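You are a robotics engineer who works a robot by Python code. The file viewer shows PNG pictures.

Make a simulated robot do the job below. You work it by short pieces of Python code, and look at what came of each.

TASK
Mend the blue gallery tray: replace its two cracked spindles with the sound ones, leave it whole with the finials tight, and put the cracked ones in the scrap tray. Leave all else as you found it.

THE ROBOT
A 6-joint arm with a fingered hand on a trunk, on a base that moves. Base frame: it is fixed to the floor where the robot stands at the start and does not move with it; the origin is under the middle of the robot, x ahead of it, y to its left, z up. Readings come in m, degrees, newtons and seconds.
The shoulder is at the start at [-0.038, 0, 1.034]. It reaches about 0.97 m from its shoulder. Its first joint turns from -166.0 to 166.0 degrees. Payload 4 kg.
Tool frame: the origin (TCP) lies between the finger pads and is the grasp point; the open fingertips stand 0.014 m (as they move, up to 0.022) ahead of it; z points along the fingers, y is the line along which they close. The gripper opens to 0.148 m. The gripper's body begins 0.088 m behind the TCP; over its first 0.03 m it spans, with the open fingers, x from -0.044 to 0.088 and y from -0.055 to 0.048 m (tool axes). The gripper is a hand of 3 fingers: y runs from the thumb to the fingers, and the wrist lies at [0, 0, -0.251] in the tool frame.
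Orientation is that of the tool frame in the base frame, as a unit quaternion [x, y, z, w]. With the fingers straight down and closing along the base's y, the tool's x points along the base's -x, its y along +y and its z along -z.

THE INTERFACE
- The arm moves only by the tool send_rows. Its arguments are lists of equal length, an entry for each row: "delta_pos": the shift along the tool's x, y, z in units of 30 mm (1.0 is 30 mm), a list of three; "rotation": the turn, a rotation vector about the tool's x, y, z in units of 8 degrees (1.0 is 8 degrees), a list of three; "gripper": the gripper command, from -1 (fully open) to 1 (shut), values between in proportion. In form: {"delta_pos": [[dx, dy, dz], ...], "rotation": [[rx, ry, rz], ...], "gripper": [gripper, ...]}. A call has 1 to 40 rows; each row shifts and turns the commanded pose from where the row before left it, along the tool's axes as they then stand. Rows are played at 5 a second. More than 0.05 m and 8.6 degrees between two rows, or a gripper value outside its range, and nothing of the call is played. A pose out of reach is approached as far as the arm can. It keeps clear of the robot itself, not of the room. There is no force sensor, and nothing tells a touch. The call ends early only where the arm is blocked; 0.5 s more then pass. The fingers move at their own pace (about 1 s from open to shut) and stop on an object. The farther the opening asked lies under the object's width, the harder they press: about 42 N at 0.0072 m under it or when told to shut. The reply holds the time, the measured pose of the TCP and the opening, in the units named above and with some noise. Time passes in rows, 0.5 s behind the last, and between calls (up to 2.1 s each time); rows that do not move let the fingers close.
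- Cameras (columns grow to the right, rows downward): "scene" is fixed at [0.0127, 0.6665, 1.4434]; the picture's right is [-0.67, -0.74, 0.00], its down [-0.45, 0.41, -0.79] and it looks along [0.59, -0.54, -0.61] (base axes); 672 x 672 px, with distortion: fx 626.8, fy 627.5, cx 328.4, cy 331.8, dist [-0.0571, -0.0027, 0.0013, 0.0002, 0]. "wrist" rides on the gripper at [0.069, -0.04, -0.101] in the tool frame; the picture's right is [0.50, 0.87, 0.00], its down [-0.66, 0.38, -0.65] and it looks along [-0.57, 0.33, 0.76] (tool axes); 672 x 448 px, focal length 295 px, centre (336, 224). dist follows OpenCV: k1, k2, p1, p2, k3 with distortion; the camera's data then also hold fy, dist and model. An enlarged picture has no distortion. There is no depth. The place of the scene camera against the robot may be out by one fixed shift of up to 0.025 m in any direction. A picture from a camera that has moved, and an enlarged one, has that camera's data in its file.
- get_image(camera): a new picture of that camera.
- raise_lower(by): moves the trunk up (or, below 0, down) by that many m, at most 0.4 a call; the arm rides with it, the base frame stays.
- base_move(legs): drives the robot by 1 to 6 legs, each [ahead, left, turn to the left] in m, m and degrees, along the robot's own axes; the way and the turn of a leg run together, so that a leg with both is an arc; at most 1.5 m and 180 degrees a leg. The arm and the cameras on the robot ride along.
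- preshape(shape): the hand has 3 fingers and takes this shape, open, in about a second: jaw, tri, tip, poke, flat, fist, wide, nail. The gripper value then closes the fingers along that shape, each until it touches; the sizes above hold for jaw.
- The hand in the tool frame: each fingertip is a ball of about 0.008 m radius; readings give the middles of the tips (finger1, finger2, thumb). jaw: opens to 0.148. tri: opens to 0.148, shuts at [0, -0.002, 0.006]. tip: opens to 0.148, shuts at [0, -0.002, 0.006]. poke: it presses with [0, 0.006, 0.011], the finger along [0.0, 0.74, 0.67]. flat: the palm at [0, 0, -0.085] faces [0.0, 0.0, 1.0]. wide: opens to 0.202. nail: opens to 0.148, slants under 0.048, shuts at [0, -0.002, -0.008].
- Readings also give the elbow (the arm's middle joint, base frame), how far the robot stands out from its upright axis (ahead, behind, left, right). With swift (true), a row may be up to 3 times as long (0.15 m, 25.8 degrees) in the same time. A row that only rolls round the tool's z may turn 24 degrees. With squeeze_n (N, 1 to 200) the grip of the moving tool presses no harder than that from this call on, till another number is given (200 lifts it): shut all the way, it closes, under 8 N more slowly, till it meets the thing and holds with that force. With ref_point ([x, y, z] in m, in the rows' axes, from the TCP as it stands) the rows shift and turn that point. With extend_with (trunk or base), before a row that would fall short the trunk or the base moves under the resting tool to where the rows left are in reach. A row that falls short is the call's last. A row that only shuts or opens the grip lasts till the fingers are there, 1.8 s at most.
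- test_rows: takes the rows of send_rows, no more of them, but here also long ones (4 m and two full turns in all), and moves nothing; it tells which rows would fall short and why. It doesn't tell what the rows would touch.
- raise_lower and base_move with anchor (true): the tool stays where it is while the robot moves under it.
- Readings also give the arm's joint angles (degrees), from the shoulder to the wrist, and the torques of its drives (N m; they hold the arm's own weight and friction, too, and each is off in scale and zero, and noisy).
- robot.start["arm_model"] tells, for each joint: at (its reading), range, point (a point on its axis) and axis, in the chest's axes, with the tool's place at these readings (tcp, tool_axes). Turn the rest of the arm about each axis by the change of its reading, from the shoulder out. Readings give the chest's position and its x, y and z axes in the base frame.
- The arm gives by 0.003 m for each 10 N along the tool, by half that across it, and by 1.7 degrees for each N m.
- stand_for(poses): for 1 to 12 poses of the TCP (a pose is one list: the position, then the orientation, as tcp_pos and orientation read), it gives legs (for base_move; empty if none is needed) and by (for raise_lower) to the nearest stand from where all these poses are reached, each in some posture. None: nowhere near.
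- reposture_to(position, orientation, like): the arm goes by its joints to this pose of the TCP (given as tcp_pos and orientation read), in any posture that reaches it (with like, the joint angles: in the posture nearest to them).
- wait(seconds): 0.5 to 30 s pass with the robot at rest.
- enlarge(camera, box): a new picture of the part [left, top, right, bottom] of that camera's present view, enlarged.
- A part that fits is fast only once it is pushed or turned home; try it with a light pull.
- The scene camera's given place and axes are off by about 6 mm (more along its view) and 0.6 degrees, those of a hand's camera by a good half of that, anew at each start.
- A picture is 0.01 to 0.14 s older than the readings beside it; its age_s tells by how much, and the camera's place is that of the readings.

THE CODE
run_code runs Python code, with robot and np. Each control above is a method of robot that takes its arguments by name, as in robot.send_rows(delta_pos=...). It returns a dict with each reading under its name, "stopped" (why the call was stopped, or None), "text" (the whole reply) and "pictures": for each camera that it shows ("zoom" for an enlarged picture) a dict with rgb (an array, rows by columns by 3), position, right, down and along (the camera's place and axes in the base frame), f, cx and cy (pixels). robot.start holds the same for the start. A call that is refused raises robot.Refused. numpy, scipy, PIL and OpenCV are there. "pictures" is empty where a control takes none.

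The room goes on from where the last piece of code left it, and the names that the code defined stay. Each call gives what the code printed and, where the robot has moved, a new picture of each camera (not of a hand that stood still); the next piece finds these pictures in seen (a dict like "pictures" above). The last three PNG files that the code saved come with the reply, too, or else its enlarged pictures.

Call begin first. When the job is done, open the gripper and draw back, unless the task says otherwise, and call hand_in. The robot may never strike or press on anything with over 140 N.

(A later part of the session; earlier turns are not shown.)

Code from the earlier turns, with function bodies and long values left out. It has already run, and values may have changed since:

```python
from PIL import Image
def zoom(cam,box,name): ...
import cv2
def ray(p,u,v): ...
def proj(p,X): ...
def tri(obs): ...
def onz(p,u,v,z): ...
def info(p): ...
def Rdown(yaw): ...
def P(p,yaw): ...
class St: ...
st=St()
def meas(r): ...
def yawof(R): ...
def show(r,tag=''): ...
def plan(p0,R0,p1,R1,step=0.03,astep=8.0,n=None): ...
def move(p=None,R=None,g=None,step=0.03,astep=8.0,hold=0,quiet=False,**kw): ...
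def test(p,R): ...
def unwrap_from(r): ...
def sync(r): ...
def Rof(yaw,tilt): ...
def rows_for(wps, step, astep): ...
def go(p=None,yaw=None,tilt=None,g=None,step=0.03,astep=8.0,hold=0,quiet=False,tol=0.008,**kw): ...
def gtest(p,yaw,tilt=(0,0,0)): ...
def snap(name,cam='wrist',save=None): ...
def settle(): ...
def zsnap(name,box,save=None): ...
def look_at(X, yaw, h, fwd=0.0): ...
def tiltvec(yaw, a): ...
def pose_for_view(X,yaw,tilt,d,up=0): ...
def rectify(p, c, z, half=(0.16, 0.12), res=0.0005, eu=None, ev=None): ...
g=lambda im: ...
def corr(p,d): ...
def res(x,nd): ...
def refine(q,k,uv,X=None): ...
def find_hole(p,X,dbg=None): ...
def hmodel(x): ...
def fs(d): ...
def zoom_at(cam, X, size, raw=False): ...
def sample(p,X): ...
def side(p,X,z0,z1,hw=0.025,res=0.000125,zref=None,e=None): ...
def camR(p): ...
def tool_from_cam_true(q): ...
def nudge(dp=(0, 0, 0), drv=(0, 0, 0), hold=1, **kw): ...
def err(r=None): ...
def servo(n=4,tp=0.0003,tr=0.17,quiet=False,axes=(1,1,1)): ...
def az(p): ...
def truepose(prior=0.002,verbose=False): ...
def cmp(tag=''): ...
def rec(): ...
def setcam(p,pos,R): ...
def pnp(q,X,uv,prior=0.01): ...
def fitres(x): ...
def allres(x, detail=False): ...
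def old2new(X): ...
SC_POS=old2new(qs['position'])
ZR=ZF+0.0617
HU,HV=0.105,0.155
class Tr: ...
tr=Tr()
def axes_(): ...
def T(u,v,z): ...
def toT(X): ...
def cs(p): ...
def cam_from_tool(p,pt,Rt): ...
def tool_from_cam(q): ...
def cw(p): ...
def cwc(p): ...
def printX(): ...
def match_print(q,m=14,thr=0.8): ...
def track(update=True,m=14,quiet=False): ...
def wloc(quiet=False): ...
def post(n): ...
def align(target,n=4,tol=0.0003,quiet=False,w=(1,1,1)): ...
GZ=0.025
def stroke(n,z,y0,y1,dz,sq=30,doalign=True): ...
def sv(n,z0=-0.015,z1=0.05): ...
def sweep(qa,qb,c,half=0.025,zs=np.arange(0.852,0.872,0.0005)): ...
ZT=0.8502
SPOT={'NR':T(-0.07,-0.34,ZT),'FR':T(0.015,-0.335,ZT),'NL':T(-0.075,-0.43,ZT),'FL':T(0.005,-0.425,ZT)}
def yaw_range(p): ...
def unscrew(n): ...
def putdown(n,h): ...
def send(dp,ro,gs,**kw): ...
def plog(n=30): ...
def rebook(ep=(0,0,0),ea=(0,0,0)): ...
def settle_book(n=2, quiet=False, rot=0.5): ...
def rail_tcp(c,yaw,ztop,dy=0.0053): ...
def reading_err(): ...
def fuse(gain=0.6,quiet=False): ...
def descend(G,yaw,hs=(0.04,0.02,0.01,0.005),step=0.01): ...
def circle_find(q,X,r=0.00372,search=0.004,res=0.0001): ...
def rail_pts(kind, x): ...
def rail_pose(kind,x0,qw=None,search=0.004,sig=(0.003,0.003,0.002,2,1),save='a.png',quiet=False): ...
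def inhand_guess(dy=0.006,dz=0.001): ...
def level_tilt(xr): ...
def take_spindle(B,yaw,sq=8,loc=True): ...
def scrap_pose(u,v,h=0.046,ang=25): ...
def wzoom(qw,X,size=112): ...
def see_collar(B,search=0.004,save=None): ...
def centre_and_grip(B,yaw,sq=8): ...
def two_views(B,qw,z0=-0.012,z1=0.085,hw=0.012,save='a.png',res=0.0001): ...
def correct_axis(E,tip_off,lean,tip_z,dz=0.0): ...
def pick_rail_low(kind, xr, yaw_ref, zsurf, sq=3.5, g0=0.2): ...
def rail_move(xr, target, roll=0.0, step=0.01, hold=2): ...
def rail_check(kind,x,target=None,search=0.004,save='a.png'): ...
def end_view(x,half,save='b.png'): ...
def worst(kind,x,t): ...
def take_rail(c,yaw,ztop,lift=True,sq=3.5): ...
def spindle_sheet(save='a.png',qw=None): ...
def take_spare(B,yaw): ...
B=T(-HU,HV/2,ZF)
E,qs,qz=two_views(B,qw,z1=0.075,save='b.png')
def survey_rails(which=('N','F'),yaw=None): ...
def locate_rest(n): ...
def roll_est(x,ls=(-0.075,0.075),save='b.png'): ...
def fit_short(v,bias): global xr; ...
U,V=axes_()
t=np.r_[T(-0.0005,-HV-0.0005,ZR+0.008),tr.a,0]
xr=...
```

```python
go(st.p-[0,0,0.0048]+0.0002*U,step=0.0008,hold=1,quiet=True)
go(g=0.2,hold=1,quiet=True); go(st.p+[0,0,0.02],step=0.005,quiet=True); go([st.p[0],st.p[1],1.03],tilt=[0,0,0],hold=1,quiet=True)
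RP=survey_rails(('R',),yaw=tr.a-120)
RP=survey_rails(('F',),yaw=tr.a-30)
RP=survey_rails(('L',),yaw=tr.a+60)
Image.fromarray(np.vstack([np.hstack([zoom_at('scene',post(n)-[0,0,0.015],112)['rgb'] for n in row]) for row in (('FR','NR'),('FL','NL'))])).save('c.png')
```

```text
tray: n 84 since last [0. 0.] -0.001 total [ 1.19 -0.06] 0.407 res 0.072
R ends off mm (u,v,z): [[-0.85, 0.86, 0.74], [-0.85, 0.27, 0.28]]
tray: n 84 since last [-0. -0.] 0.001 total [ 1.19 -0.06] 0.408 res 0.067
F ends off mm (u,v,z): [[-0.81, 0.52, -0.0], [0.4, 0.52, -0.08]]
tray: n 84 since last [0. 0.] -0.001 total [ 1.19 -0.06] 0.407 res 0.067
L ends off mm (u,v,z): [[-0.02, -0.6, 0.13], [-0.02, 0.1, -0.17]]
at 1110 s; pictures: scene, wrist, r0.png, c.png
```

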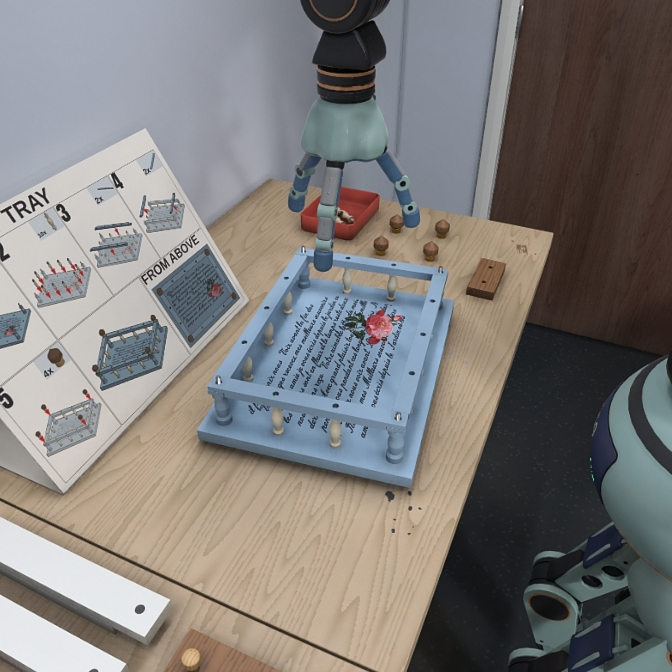

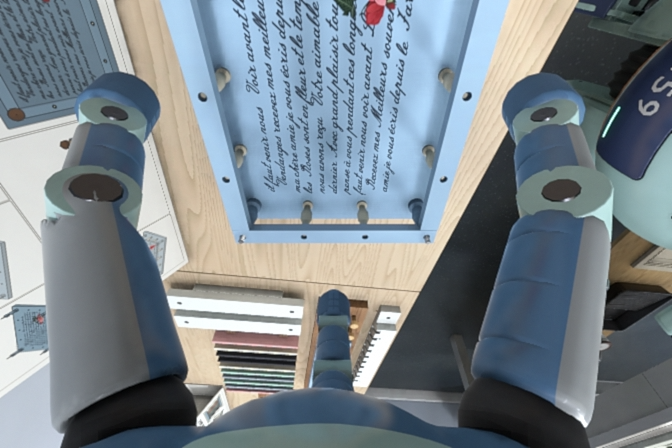

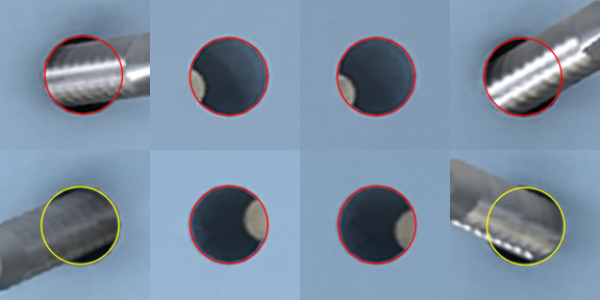

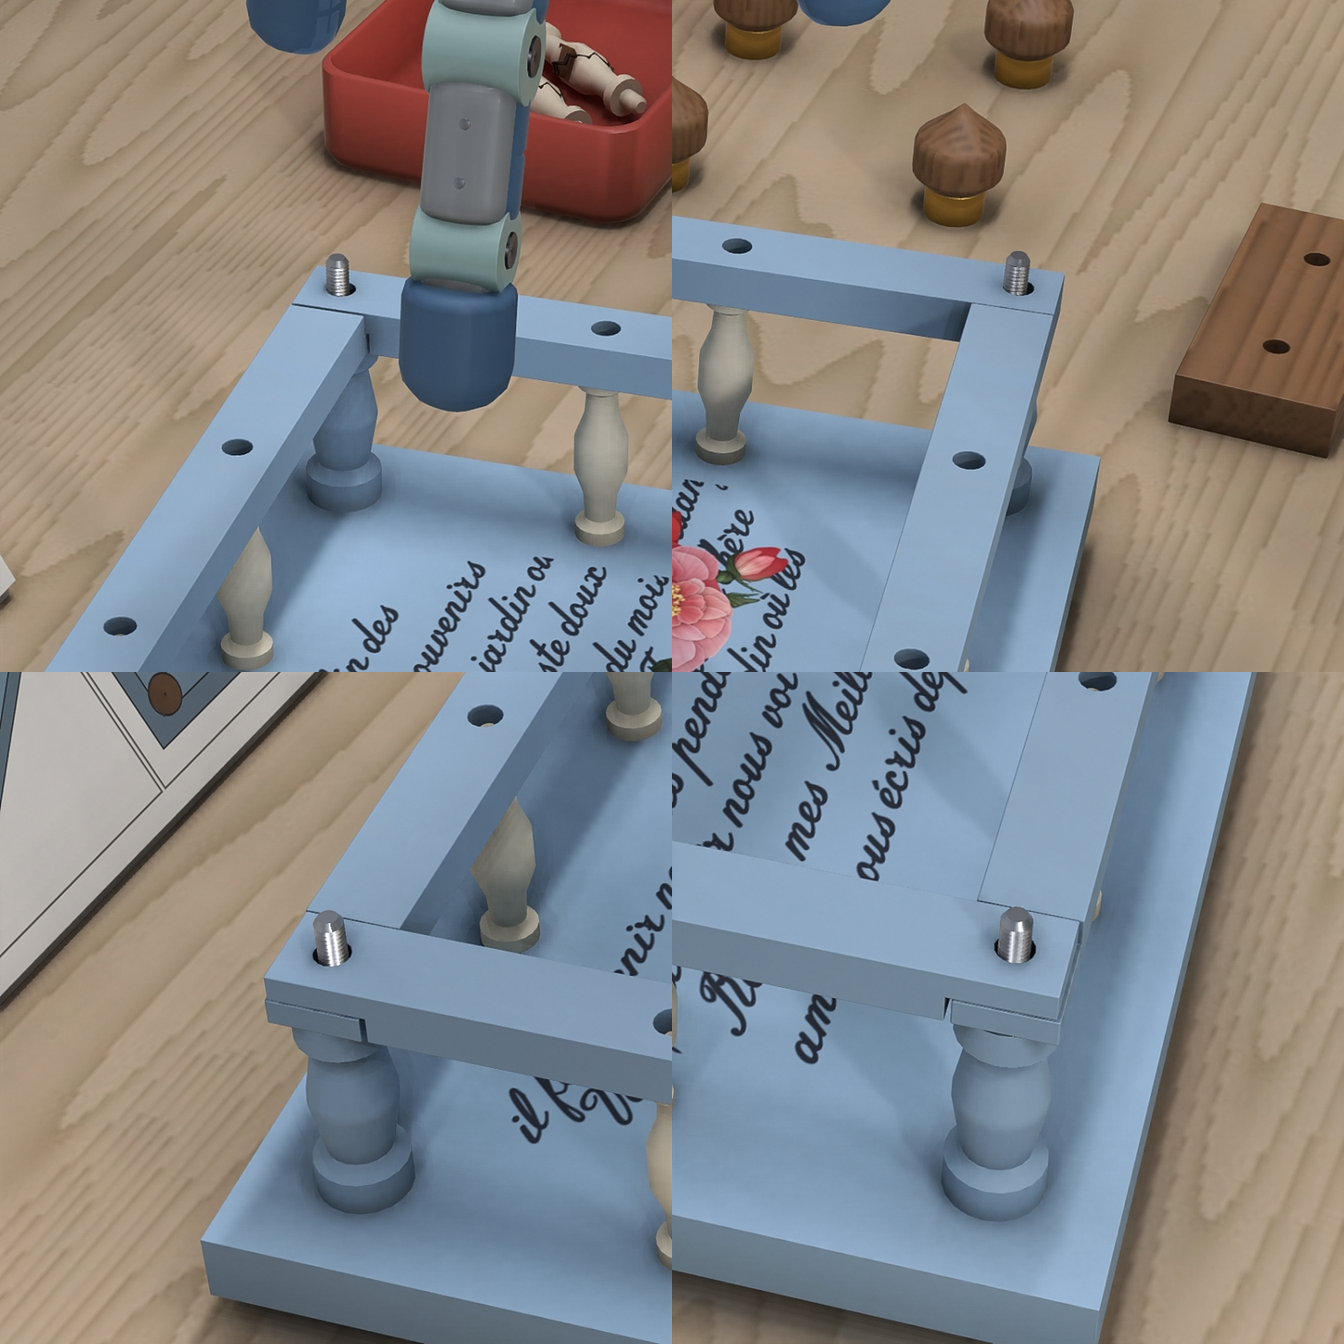

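```python
go(T(0.0,-0.22,1.05),yaw=tr.a+50,g=-1,hold=2,quiet=True); qw=settle_book()
t=np.r_[T(0,-HV,ZR),tr.a,0]; x=rail_pose('short',t,qw,search=0.002,save=None)
FIN={}
for n,(lat,dz) in {'NR':(-1.4,0.2),'NL':(1.0,-0.3),'FL':(-4.7,0.5),'FR':(-4.8,0.4)}.items():
    X=SPOT[n]; d=X-SC_POS; el=-d[2]/np.hypot(d[0],d[1]); d[2]=0; d/=np.linalg.norm(d); e=np.array([d[1],-d[0],0])
    FIN[n]=X+e*lat/1000+d*dz/1000/el
Image.fromarray(np.hstack([side(zoom_at('scene',FIN[n]+[0,0,0.02],112),FIN[n],ZT-0.01,ZT+0.045,hw=0.02) for n in FIN])).save('b.png')
def fin_off(X):
    # centre of the finial's silhouette in the wrist view against the model, by edge fit
    qw=cwc(robot.get_image(camera='wrist')['pictures']['wrist']); q=wzoom(qw,X+[0,0,0.02],150)
    return q
def approach_finial(n,yaw=-45):
    X=FIN[n]; G=X+[0,0,GZ]
    go([X[0],X[1],1.03],yaw=yaw,tilt=[0,0,0],g=0.35,quiet=True)
    for k,(h,stp) in enumerate(((0.07,0.025),(0.035,0.01),(0.02,0.008),(0.01,0.005),(0.003,0.004))):
        go(G+[0,0,h],yaw=yaw,tilt=[0,0,0],step=stp,hold=1,quiet=True); fuse([0.9,0.5,0.4,0.3,0.3][k])
    go(G,yaw=yaw,tilt=[0,0,0],step=0.002,hold=1)
    q=fin_off(X); Image.fromarray(side(q,X,ZT-0.015,ZT+0.05,hw=0.025)).save('a.png')
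approach_finial('NR')
```

```text
wloc n 81 err mm [-1.25  0.76 -0.04] deg [-0.39 -0.16 -0.29] res 0.049
rail obs [('s0', 0.04), ('s1', 0.01), ('s2', 0.09), ('s3', 0.06), ('w1', 0.08), ('w2', 0.07)] T [-0.0008 -0.155   0.9401] az-a 0.04 slope 0.04
  fuse [ 0.2 -1.  -1.5] [ 0.27 -0.14  0.  ]
  fuse [1.4 0.2 0.4] [ 0.2  -0.06  0.02]
  fuse [-0.3  0.2  0.3] [ 0.19 -0.08 -0.  ]
  fuse [-0.2  0.4  1.1] [ 0.15 -0.11  0.07]
  fuse [ 0.5 -0.5 -0.7] [ 0.22 -0.08 -0.02]
 t 1122.1 p [ 0.6018 -0.1209  0.8767] err_mm [-0.3  0.3  1.5] rerr [ 0.21 -0.09  0.08] yaw -44.9 open 0.0485 q [38.0, 43.7, 0.0, 95.5, 5.7, 36.7, -63.8] stop None
at 1122 s; pictures: scene, wrist, b.png, a.png
```

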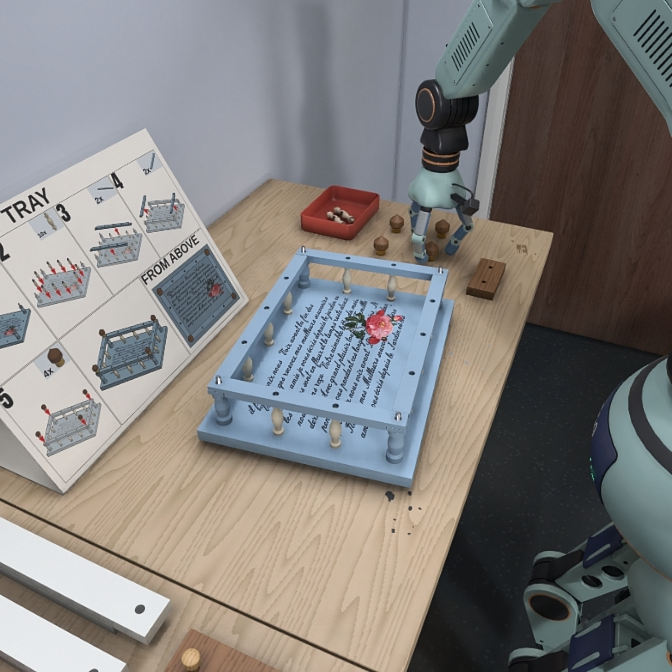

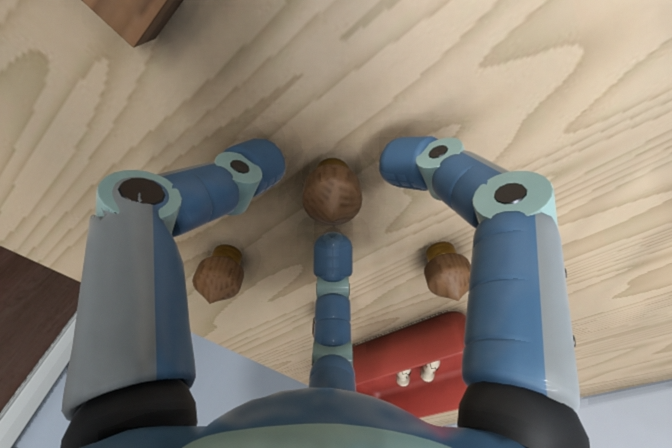

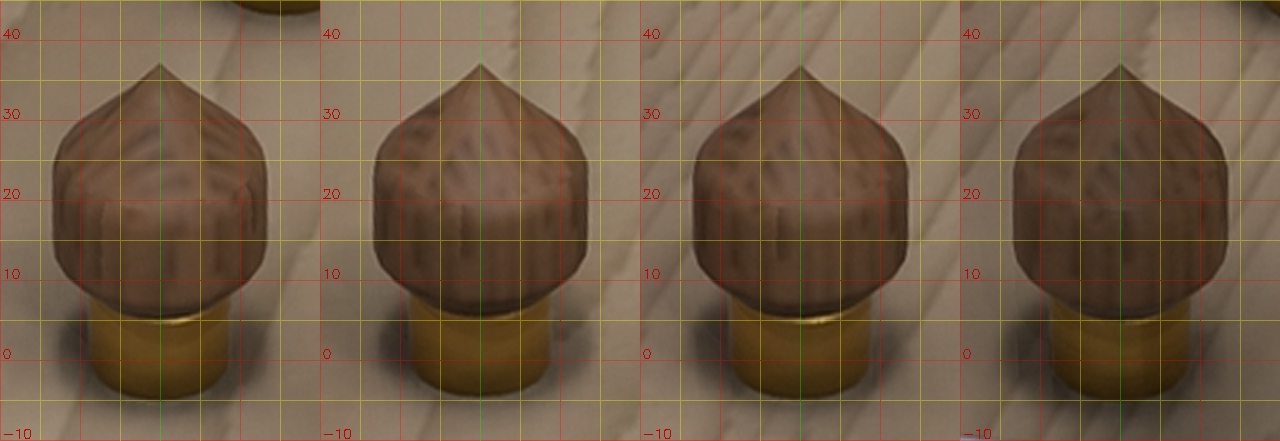

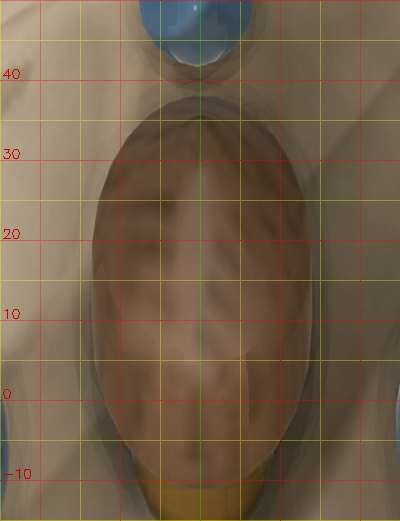

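```python
PYAW={'NR':35.5,'NL':38,'FR':-190,'FL':-180}
def carry_finial(n):
    global B,E
    r=go(g=1,hold=3,squeeze_n=12,quiet=True); print(r['opening'],r['fingertips'])
    go(st.p+[0,0,0.01],step=0.003,quiet=True); go([st.p[0],st.p[1],1.03],step=0.02,quiet=True)
    track(); B=post(n); yw=PYAW[n]
    go([B[0],B[1],1.03],yaw=yw,tilt=[0,0,0],step=0.025,quiet=True)
    for h,stp in ((0.04,0.015),(0.022,0.006),(0.014,0.004)):
        go(B+[0,0,GZ+h],yaw=yw,tilt=[0,0,0],step=stp,hold=1,quiet=True); qw=settle_book()
    return fviews(qw)
def fviews(qw=None,save='a.png'):
    global E
    if qw is None: qw,ep,ea=wloc()
    qs=zoom_at('scene',B+[0,0,0.025],112); qz=wzoom(qw,B+[0,0,0.025],170)
    ims=[side(q,B,ZR-0.012,ZR+0.056,hw=0.018,res=0.0001) for q in (qs,qz)]
    Image.fromarray(np.hstack(ims)).save(save)
    E=[]
    for q in (qs,qz):
        d=B-q['position']; d[2]=0; d/=np.linalg.norm(d); E.append([d[1],-d[0]])
    E=np.array(E); print('book-B',np.round((st.p-B)*1000,1))
go(st.p-[0,0,0.001],hold=1,quiet=True)
carry_finial('NR')
```

```text
0.0228 [[0.017, 0.0106, 0.0047], [-0.0155, 0.0108, 0.0058], [-0.0002, -0.0169, 0.0052]]
tray: n 86 since last [ 0. -0.] -0.0 total [ 1.19 -0.06] 0.407 res 0.067
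wloc n 55 err mm [0.9  0.63 0.  ] deg [0.19 0.1  0.  ] res 0.044
wloc n 58 err mm [ 0.71 -0.11 -1.52] deg [-0.17 -0.23  0.01] res 0.057
wloc n 58 err mm [-1.19 -0.34  0.84] deg [-0.14 -0.32  0.01] res 0.055
book-B [-1.2 -0.3 39.8]
at 1133 s; pictures: scene, wrist, a.png
```

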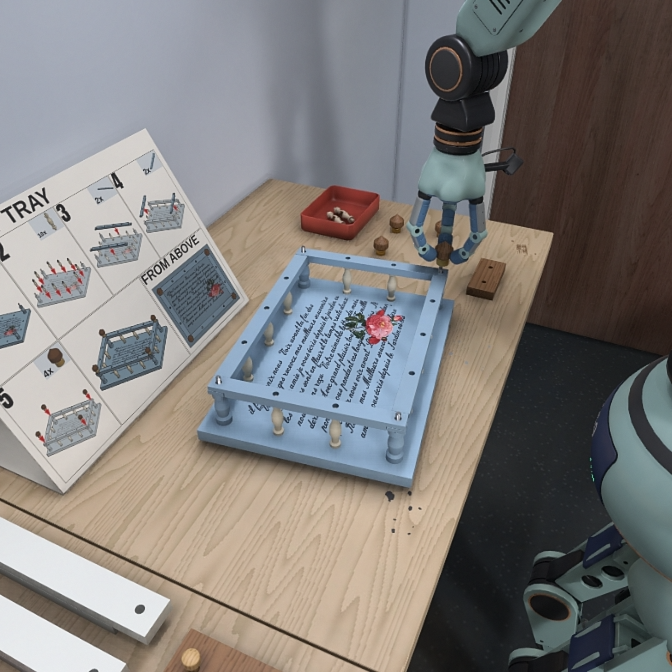

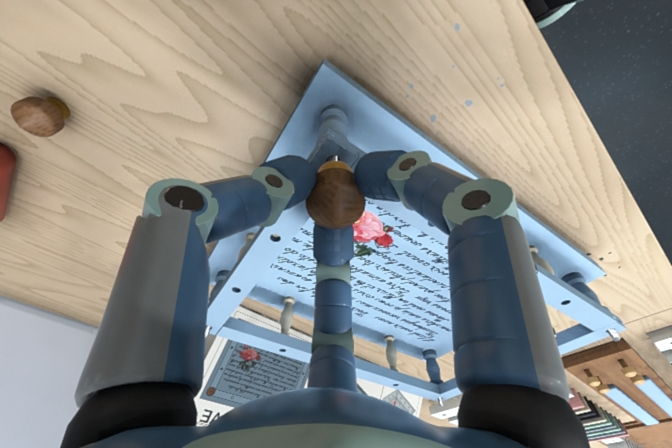

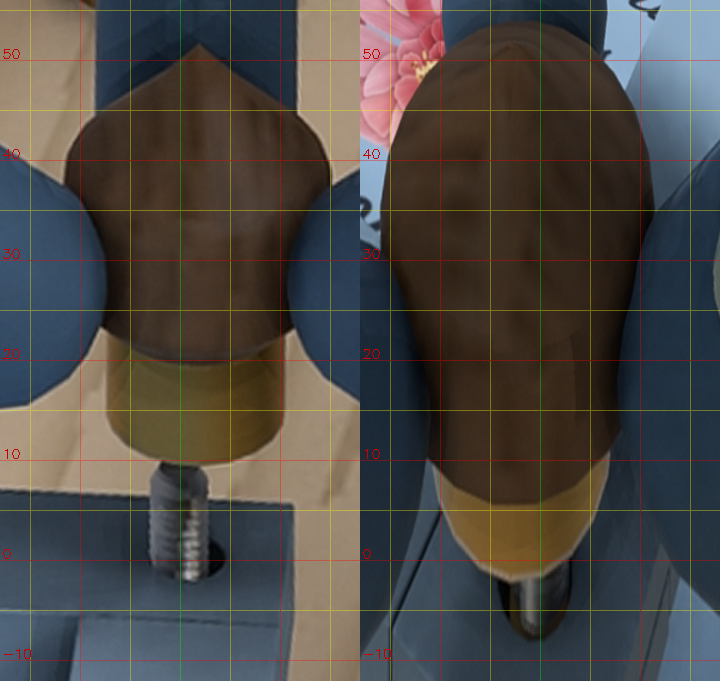

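```python
def fcorr(off,dz):
    d=np.linalg.solve(E,np.array(off)/1000); print('d',d*1000)
    go(st.p-[d[0],d[1],-dz],step=0.001,hold=2,quiet=True); fviews()
fcorr([1.6,-2.0],-0.003)
```

```text
d [-2.1349  0.2087]
wloc n 57 err mm [-0.28  0.39 -0.64] deg [-0.08 -0.15 -0.01] res 0.054
book-B [ 0.9 -0.6 36.8]
at 1134 s; pictures: scene, wrist, a.png
```

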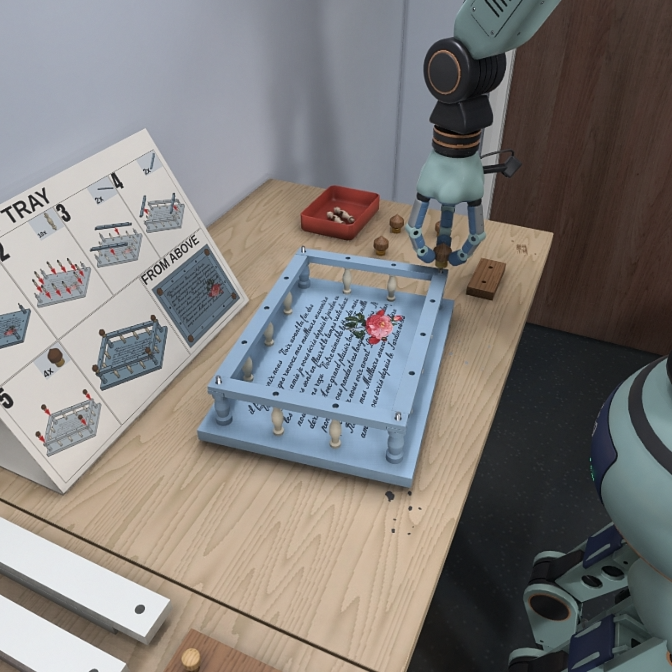

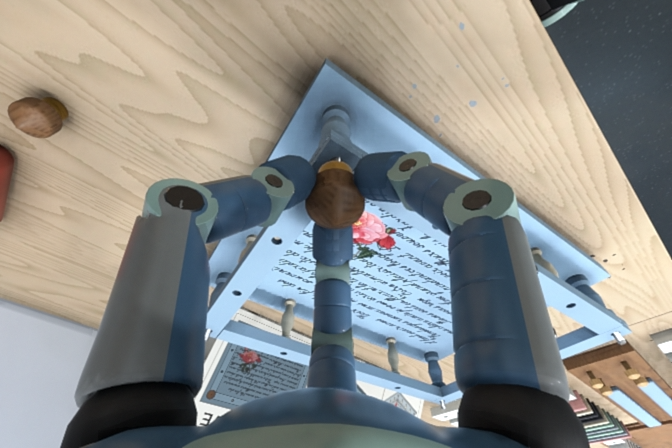

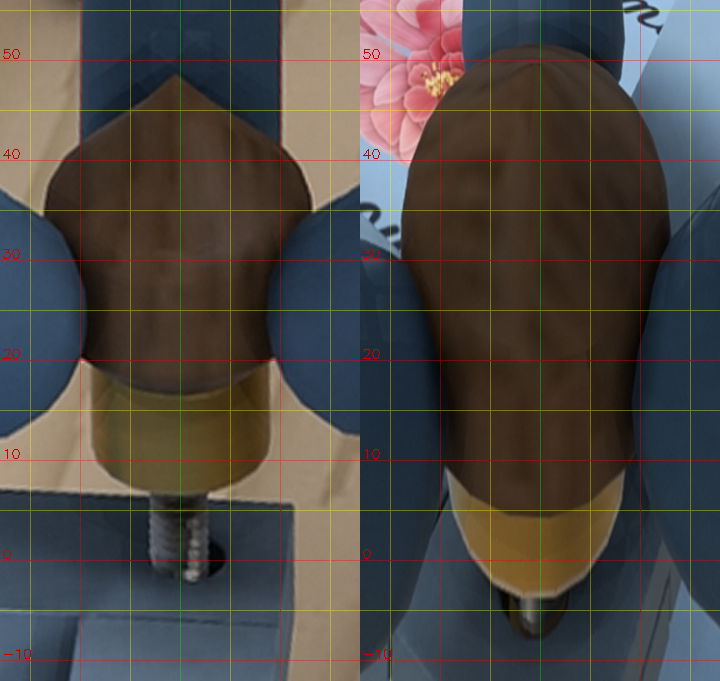

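```python
go(st.p-[0,0,0.005],step=0.0008,hold=1,quiet=True); fviews(save='b.png')
go(st.p-[0,0,0.0042],step=0.0008,hold=1,quiet=True); fviews(); track()
```

```text
wloc n 57 err mm [-0.22  0.36  0.06] deg [-0.08 -0.11  0.01] res 0.045
book-B [ 0.9 -0.6 31.8]
wloc n 56 err mm [ 0.2   0.25 -0.22] deg [0.22 0.21 0.03] res 0.043
book-B [ 0.9 -0.6 27.6]
tray: n 86 since last [-0.07 -0.02] -0.033 total [ 1.13 -0.08] 0.374 res 0.072
at 1138 s; pictures: scene, wrist, b.png, a.png
```

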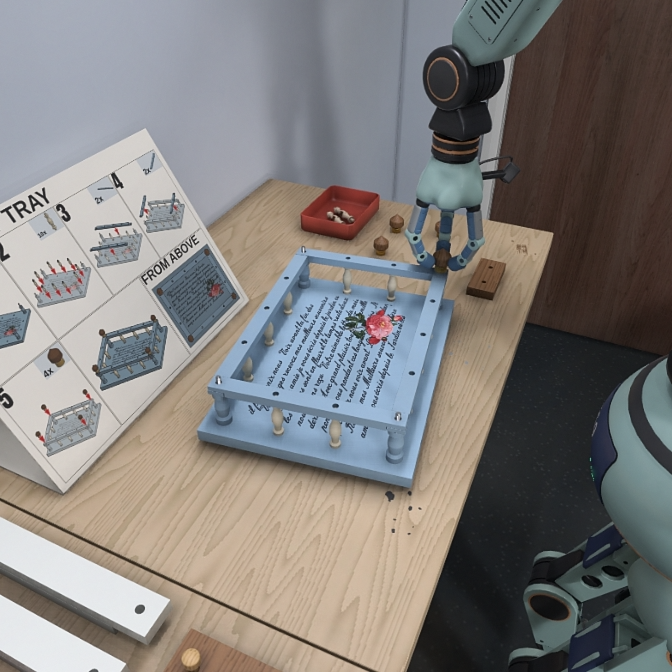

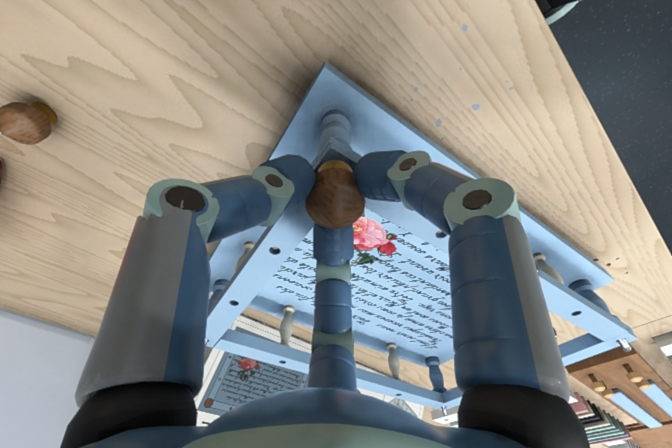

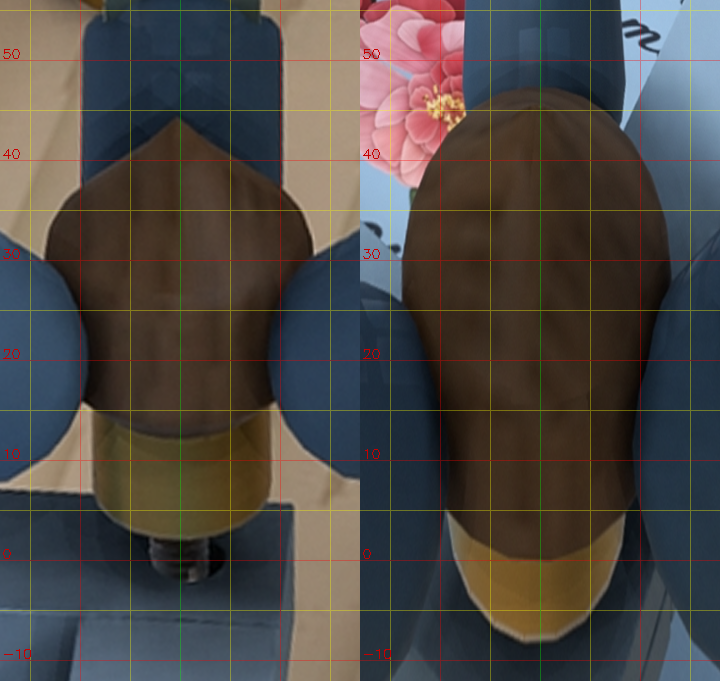

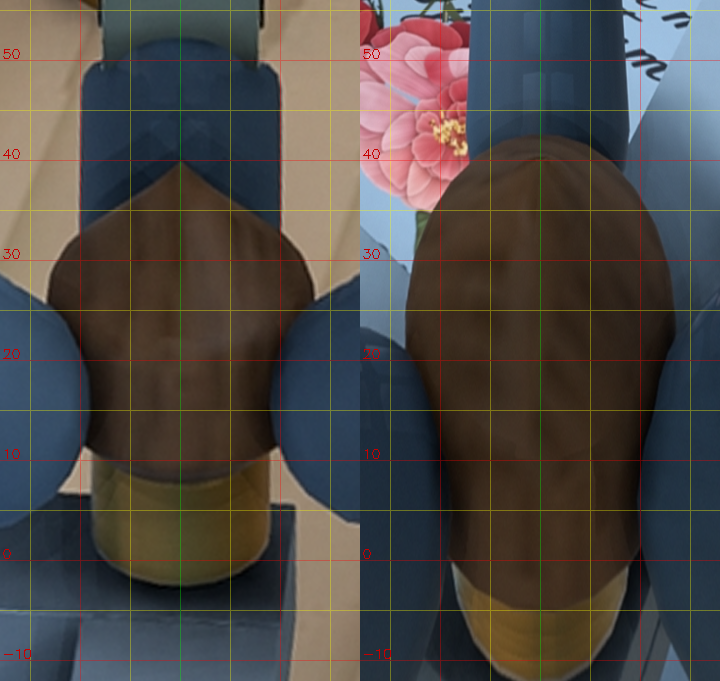

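```python
def centre_on(n,z,yaw):
    go(post(n)+[0,0,z],yaw=yaw,tilt=[0,0,0],g=0.25,hold=1,quiet=True)
    q,ep,ea=wloc(quiet=True)
    if ep is None: e,a=reading_err(); rebook(e*0.6,a*0.3)
    else: rebook(ep*0.8,ea*0.4)
    go(post(n)+[0,0,z],yaw=yaw,tilt=[0,0,0],hold=1,quiet=True)
GAPYAW={'NR':35.5,'NL':38+60,'FR':50,'FL':60}
GAPYAW['NL']=38
def screw_strokes(n,first_h=0.003,count=3,sq=12):
    y0,y1=yaw_range(post(n)); ims=[]; h=first_h
    for i in range(count):
        if st.g<0.9:
            centre_on(n,GZ+h,GAPYAW[n]); go(yaw=y1,quiet=True); go(g=1,hold=1,squeeze_n=sq,quiet=True)
        turn=st.yaw-y0
        r=go(st.p-[0,0,0.0012*turn/310],yaw=y0,quiet=True); h=max(0,h-turn/360*0.001)
        print(i,'turned',round(turn),'open',r['opening'],'tq',r['joint torques'][-1],end=' ')
        go(g=0.25,hold=1,quiet=True); go(yaw=GAPYAW[n],quiet=True); track(); ims.append(sv(n))
    Image.fromarray(np.hstack(ims)).save('a.png'); return h
h=screw_strokes('NR')
```

```text
0 turned 283 open 0.0227 tq 0.05 tray: n 85 since last [ 0.17 -1.01] -0.014 total [ 1.29 -1.09] 0.361 res 0.071
1 turned 310 open 0.0222 tq 0.08 tray: n 86 since last [-0.74 -0.66] -0.24 total [ 0.56 -1.75] 0.121 res 0.094
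2 turned 310 open 0.0224 tq 0.06 tray: n 86 since last [-0.23  0.09] -0.102 total [ 0.33 -1.66] 0.019 res 0.1
at 1197 s; pictures: scene, wrist, a.png
```

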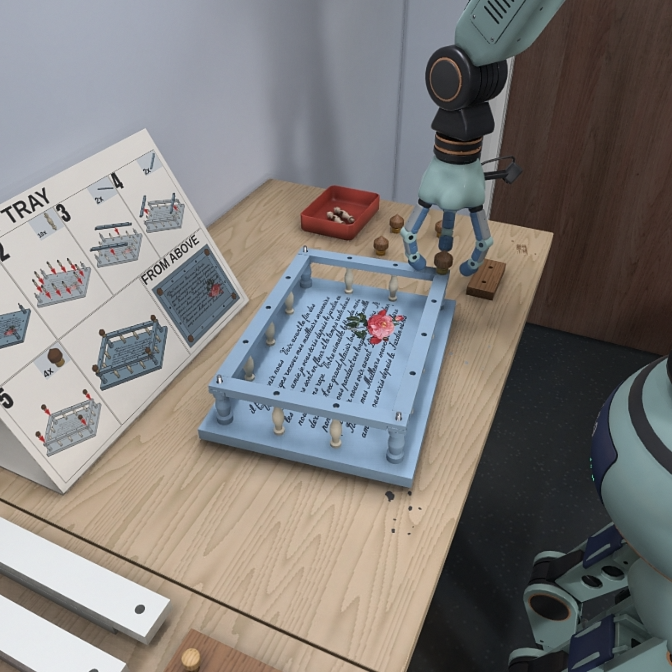

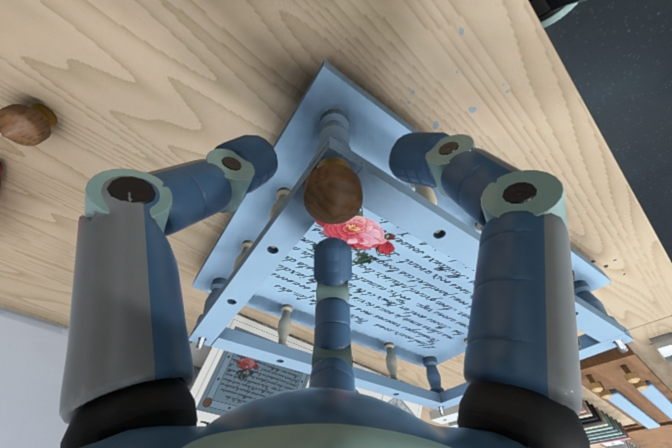

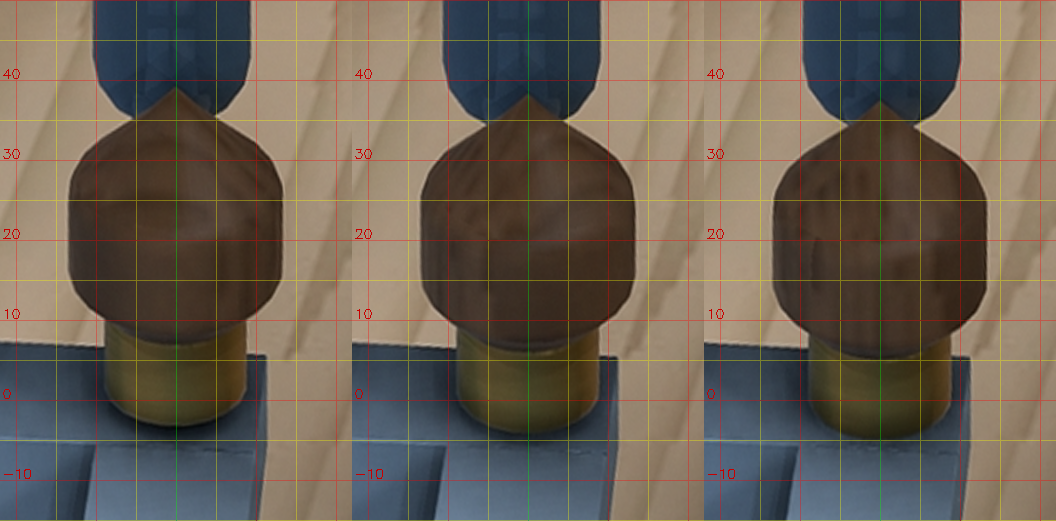

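```python
def fin_unwrap(n):
    X=post(n); p=robot.enlarge(camera='wrist',box=[278,158,390,232.67])['pictures']['zoom']
    q=cwc(p); c=np.array([st.p[0],st.p[1],0]); zt=st.p[2]+0.012
    rs=np.linspace(0.004,0.0125,30); zs=zt-np.interp(rs,[0,0.004,0.0105,0.0135],[0,0.0035,0.0085,0.012])
    th=np.radians(st.yaw+210+np.arange(-110,110,1.0))
    P=c+np.stack([rs[:,None]*np.cos(th),rs[:,None]*np.sin(th),zs[:,None]+0*th],-1)
    im=np.log(sample(q,P).astype(np.float32).mean(-1)+5)
    im=cv2.GaussianBlur(im,(0,0),1.0)-cv2.GaussianBlur(im,(0,0),sigmaX=7,sigmaY=2)
    return im,p['rgb']
def slip(a,b):
    M=cv2.matchTemplate(np.pad(b,((4,4),(0,0)),'edge'),a[:,40:-40],cv2.TM_CCOEFF_NORMED); j,i=np.unravel_index(M.argmax(),M.shape); return i-40,float(M[j,i])
def tighten(n,sq=25,stepdeg=15,maxsteps=18,regrip=True,nstop=2):
    y0,y1=yaw_range(post(n))
    if regrip:
        centre_on(n,GZ,GAPYAW[n]); go(yaw=y1,quiet=True)
    go(g=1,hold=1,squeeze_n=sq,quiet=True); track(quiet=True)
    u0,pic=fin_unwrap(n); pics=[pic]; a0=tr.a; hits=0
    for i in range(maxsteps):
        if st.yaw-stepdeg<y0: print('out of stroke'); break
        r=go(st.p-[0,0,0.00004],yaw=st.yaw-stepdeg,astep=4,quiet=True); u1,pic=fin_unwrap(n); s,c=slip(u0,u1); u0=u1; pics.append(pic)
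        ap=tr.a; track(quiet=True); e,a=err()
        print(i,'yaw',round(st.yaw),'slip',s,round(c,2),'tq',r['joint torques'][-1],'yaw lag %.2f'%a[2],'tray %.2f'%(tr.a-a0),'tips',[t[:2] for t in r['fingertips']])
        if abs(s)>stepdeg*0.5 or tr.a-ap<-0.6: hits+=1
        if hits>=nstop or tr.a-a0<-2.5: break
    Image.fromarray(np.hstack([cv2.resize(p,(448,299)) for p in [pics[0]]+pics[-2:]])).save('b.png')
tighten('NR')
```

```text
0 yaw 47 slip 2 0.74 tq 0.11 yaw lag -0.19 tray 0.00 tips [[0.0148, 0.0081], [-0.0159, 0.01], [-0.0005, -0.0172]]
1 yaw 32 slip 2 0.72 tq 0.05 yaw lag 0.05 tray 0.08 tips [[0.0148, 0.0081], [-0.017, 0.0088], [0.0007, -0.0176]]
2 yaw 17 slip 2 0.92 tq 0.1 yaw lag 0.13 tray 0.07 tips [[0.0148, 0.0081], [-0.017, 0.0088], [0.0002, -0.018]]
3 yaw 2 slip 0 0.93 tq 0.05 yaw lag -0.07 tray 0.12 tips [[0.0148, 0.0081], [-0.017, 0.0088], [-0.0001, -0.0181]]
4 yaw -13 slip 1 0.5 tq 0.01 yaw lag 0.24 tray 0.24 tips [[0.0131, 0.0076], [-0.0155, 0.0081], [-0.0002, -0.0157]]
5 yaw -28 slip 1 0.87 tq 0.06 yaw lag -0.13 tray 0.18 tips [[0.0121, 0.0072], [-0.0155, 0.0081], [-0.0002, -0.0157]]
6 yaw -43 slip 0 0.93 tq 0.06 yaw lag 0.44 tray 0.19 tips [[0.0121, 0.0072], [-0.0155, 0.0081], [-0.0002, -0.0157]]
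7 yaw -58 slip 0 0.94 tq 0.01 yaw lag 0.30 tray 0.14 tips [[0.0121, 0.0072], [-0.0155, 0.0081], [-0.0002, -0.0157]]
8 yaw -73 slip 0 0.9 tq 0.04 yaw lag 0.09 tray 0.09 tips [[0.0121, 0.0072], [-0.0155, 0.0083], [-0.0002, -0.0157]]
9 yaw -88 slip 0 0.93 tq 0.1 yaw lag 0.28 tray 0.05 tips [[0.0121, 0.0072], [-0.0155, 0.0083], [-0.0002, -0.0157]]
10 yaw -103 slip 0 0.95 tq 0.15 yaw lag 0.19 tray 0.05 tips [[0.0121, 0.0072], [-0.0155, 0.0088], [-0.0002, -0.0157]]
11 yaw -118 slip 0 0.96 tq 0.19 yaw lag 0.30 tray -0.02 tips [[0.0121, 0.0072], [-0.0155, 0.0088], [0.0004, -0.0146]]
12 yaw -133 slip 1 0.95 tq 0.3 yaw lag 0.43 tray -0.12 tips [[0.0121, 0.0072], [-0.0155, 0.0088], [0.0004, -0.0146]]
13 yaw -148 slip 0 0.94 tq 0.31 yaw lag 0.30 tray -0.29 tips [[0.0121, 0.0072], [-0.0155, 0.0088], [0.0004, -0.0146]]
14 yaw -163 slip 0 0.96 tq 0.32 yaw lag 0.59 tray -0.39 tips [[0.0121, 0.0072], [-0.0155, 0.0088], [0.0004, -0.0146]]
15 yaw -178 slip 0 0.94 tq 0.41 yaw lag 0.62 tray -0.46 tips [[0.0121, 0.0072], [-0.0155, 0.0088], [0.0004, -0.0146]]
16 yaw -193 slip 0 0.94 tq 0.45 yaw lag 0.59 tray -0.56 tips [[0.0121, 0.0072], [-0.0155, 0.0088], [0.0004, -0.0146]]
17 yaw -208 slip -8 0.3 tq 0.42 yaw lag 0.57 tray -1.41 tips [[0.007, 0.0089], [-0.0169, 0.0106], [0.0004, -0.0146]]
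at 1223 s; pictures: scene, wrist, b.png
```

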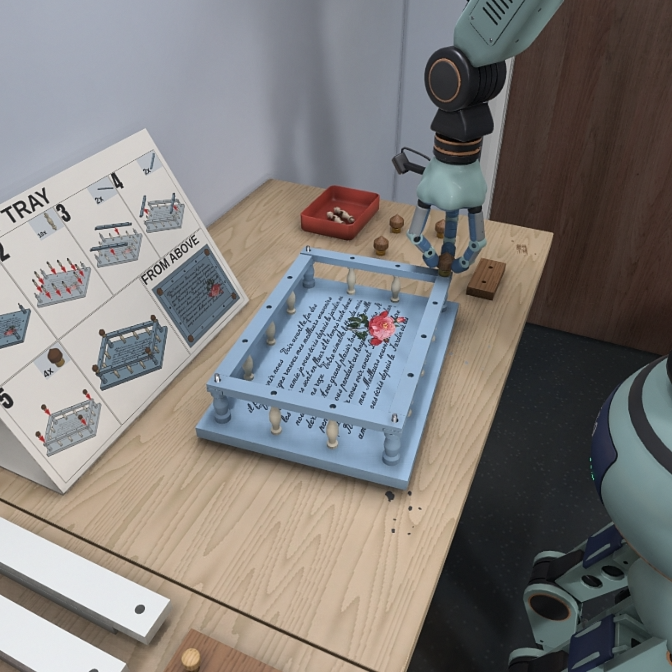

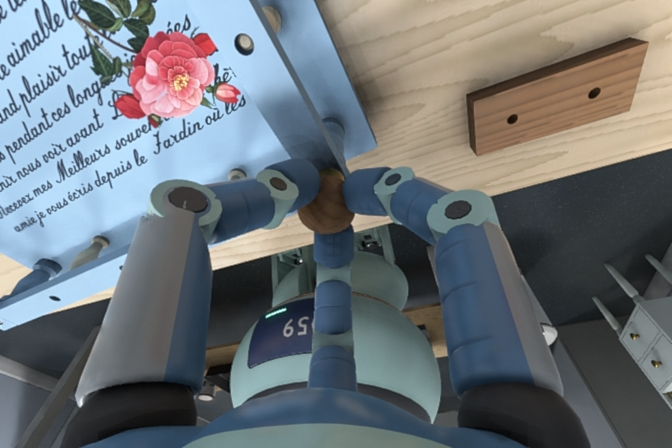

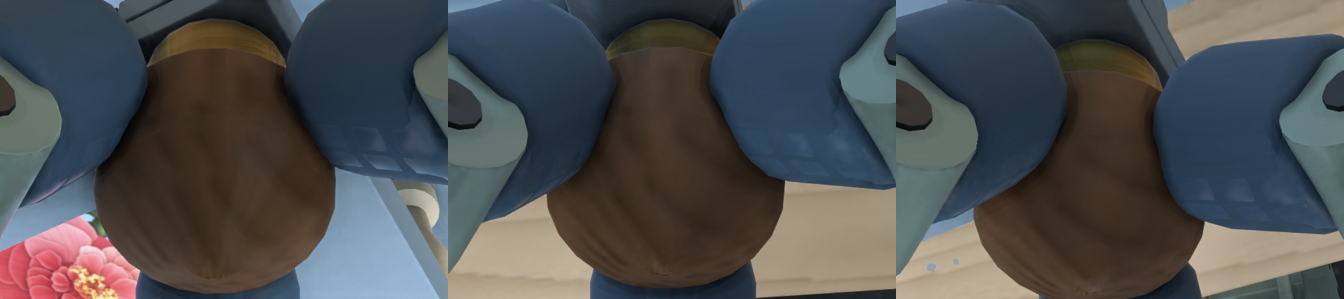

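```python
go(g=0.25,hold=1,quiet=True); go(st.p+[0,0,0.06],step=0.01,quiet=True); track(m=26); track()
Image.fromarray(sv('NR')).save('c.png')
approach_finial('FR')
```

```text
tray: n 87 since last [0.14 0.27] -0.023 total [-0.47 -0.27] -1.42 res 0.136
tray: n 87 since last [-0.01  0.01] 0.005 total [-0.48 -0.26] -1.415 res 0.061
  fuse [-0.9 -1.   1.2] [0.06 0.03 0.03]
  fuse [-0.2 -0.1 -1.3] [0.16 0.03 0.04]
  fuse [-1.1 -0.9  1.9] [0.13 0.02 0.  ]
  fuse [ 0.8 -0.4  0.4] [0.14 0.12 0.05]
  fuse [0.3 0.2 0.6] [0.07 0.18 0.05]
 t 1237.0 p [ 0.6756 -0.0703  0.8747] err_mm [ 0.8  0.3 -0.5] rerr [ 0.04  0.11 -0.03] yaw -45.0 open 0.0478 q [31.5, 50.7, 0.0, 79.4, 3.9, 45.7, -55.5] stop None
at 1237 s; pictures: scene, wrist, c.png, a.png
```

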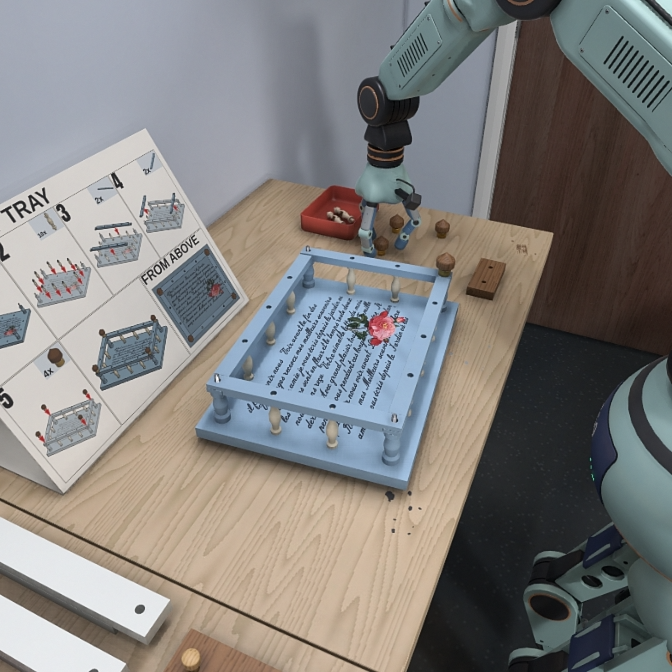

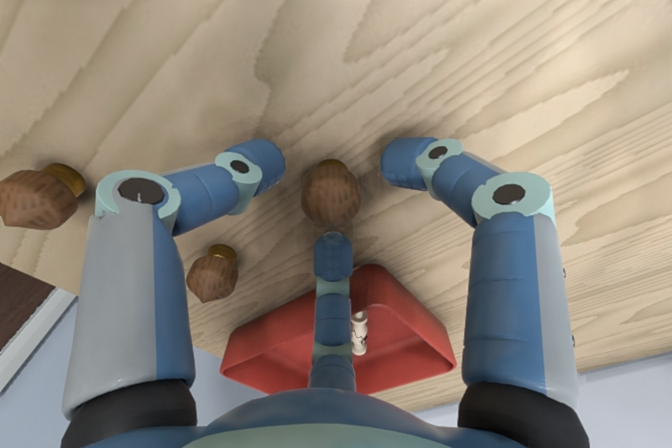

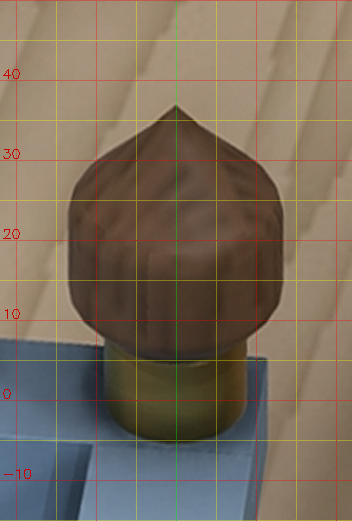

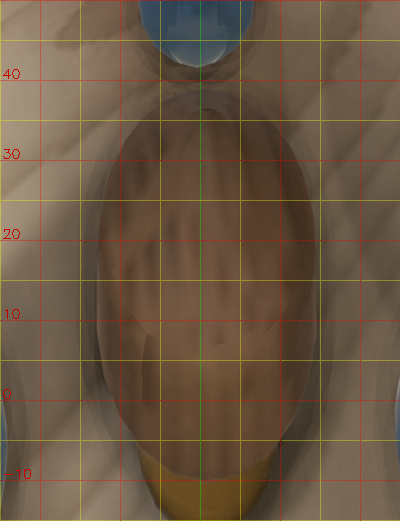

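```python
carry_finial('FR')
```

```text
0.0222 [[0.0163, 0.0094, 0.0062], [-0.0155, 0.0095, 0.0059], [-0.0005, -0.0189, 0.0063]]
tray: n 87 since last [-0.01 -0.  ] 0.002 total [-0.48 -0.26] -1.413 res 0.065
wloc n 27 err mm [ 0.5   2.33 -1.44] deg [ 0.   -0.11  0.17] res 0.042
wloc n 31 err mm [-0.2  -0.51 -0.65] deg [ 0.02 -0.08  0.19] res 0.038
wloc n 35 err mm [-0.26 -0.75  0.81] deg [ 0.   -0.    0.18] res 0.044
book-B [-0.3 -0.8 39.8]
at 1249 s; pictures: scene, wrist, a.png
```

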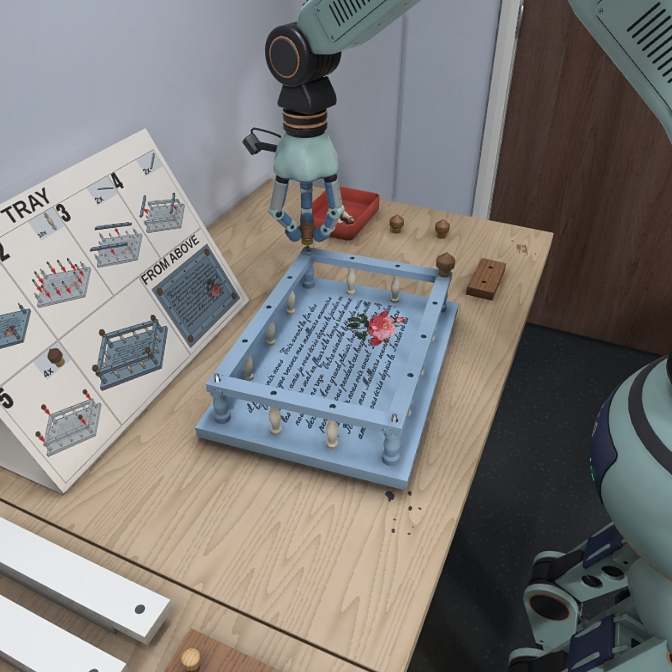

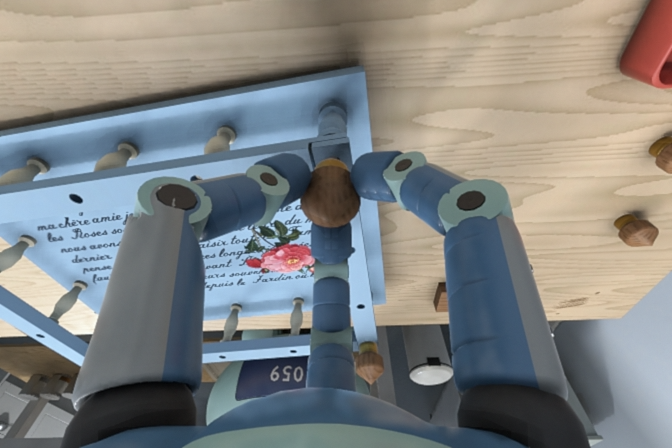

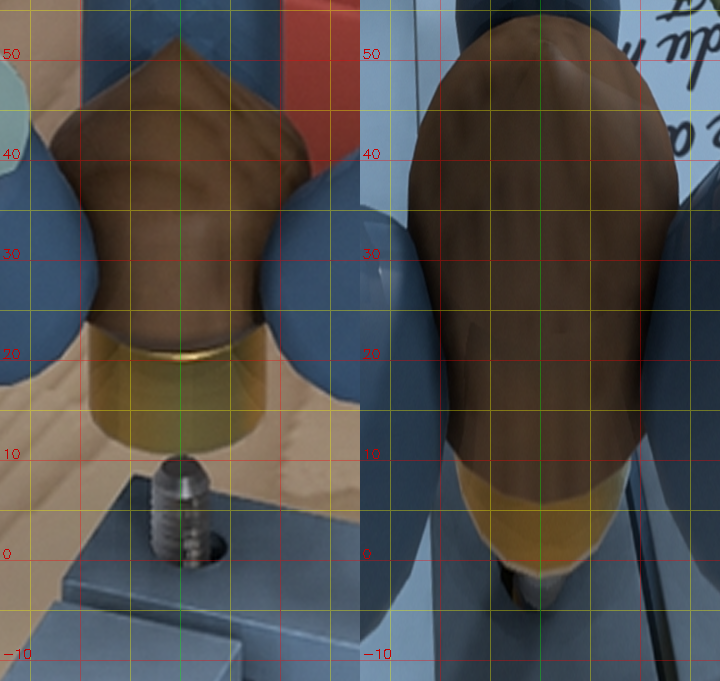

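```python
fcorr([-0.3,0.25],-0.004)
import shutil; shutil.copy('a.png','b.png')
go(st.p-[0,0,0.0088],step=0.0008,hold=1,quiet=True); fviews(); track()
```

```text
d [0.1085 0.3001]
wloc n 36 err mm [0.24 0.39 0.27] deg [-0.03 -0.03  0.09] res 0.032
book-B [-0.4 -1.1 35.8]
wloc n 36 err mm [0.04 0.03 0.57] deg [-0.   -0.04  0.09] res 0.033
book-B [-0.4 -1.1 27. ]
tray: n 85 since last [0.04 0.02] 0.017 total [-0.44 -0.24] -1.396 res 0.066
at 1253 s; pictures: scene, wrist, b.png, a.png
```

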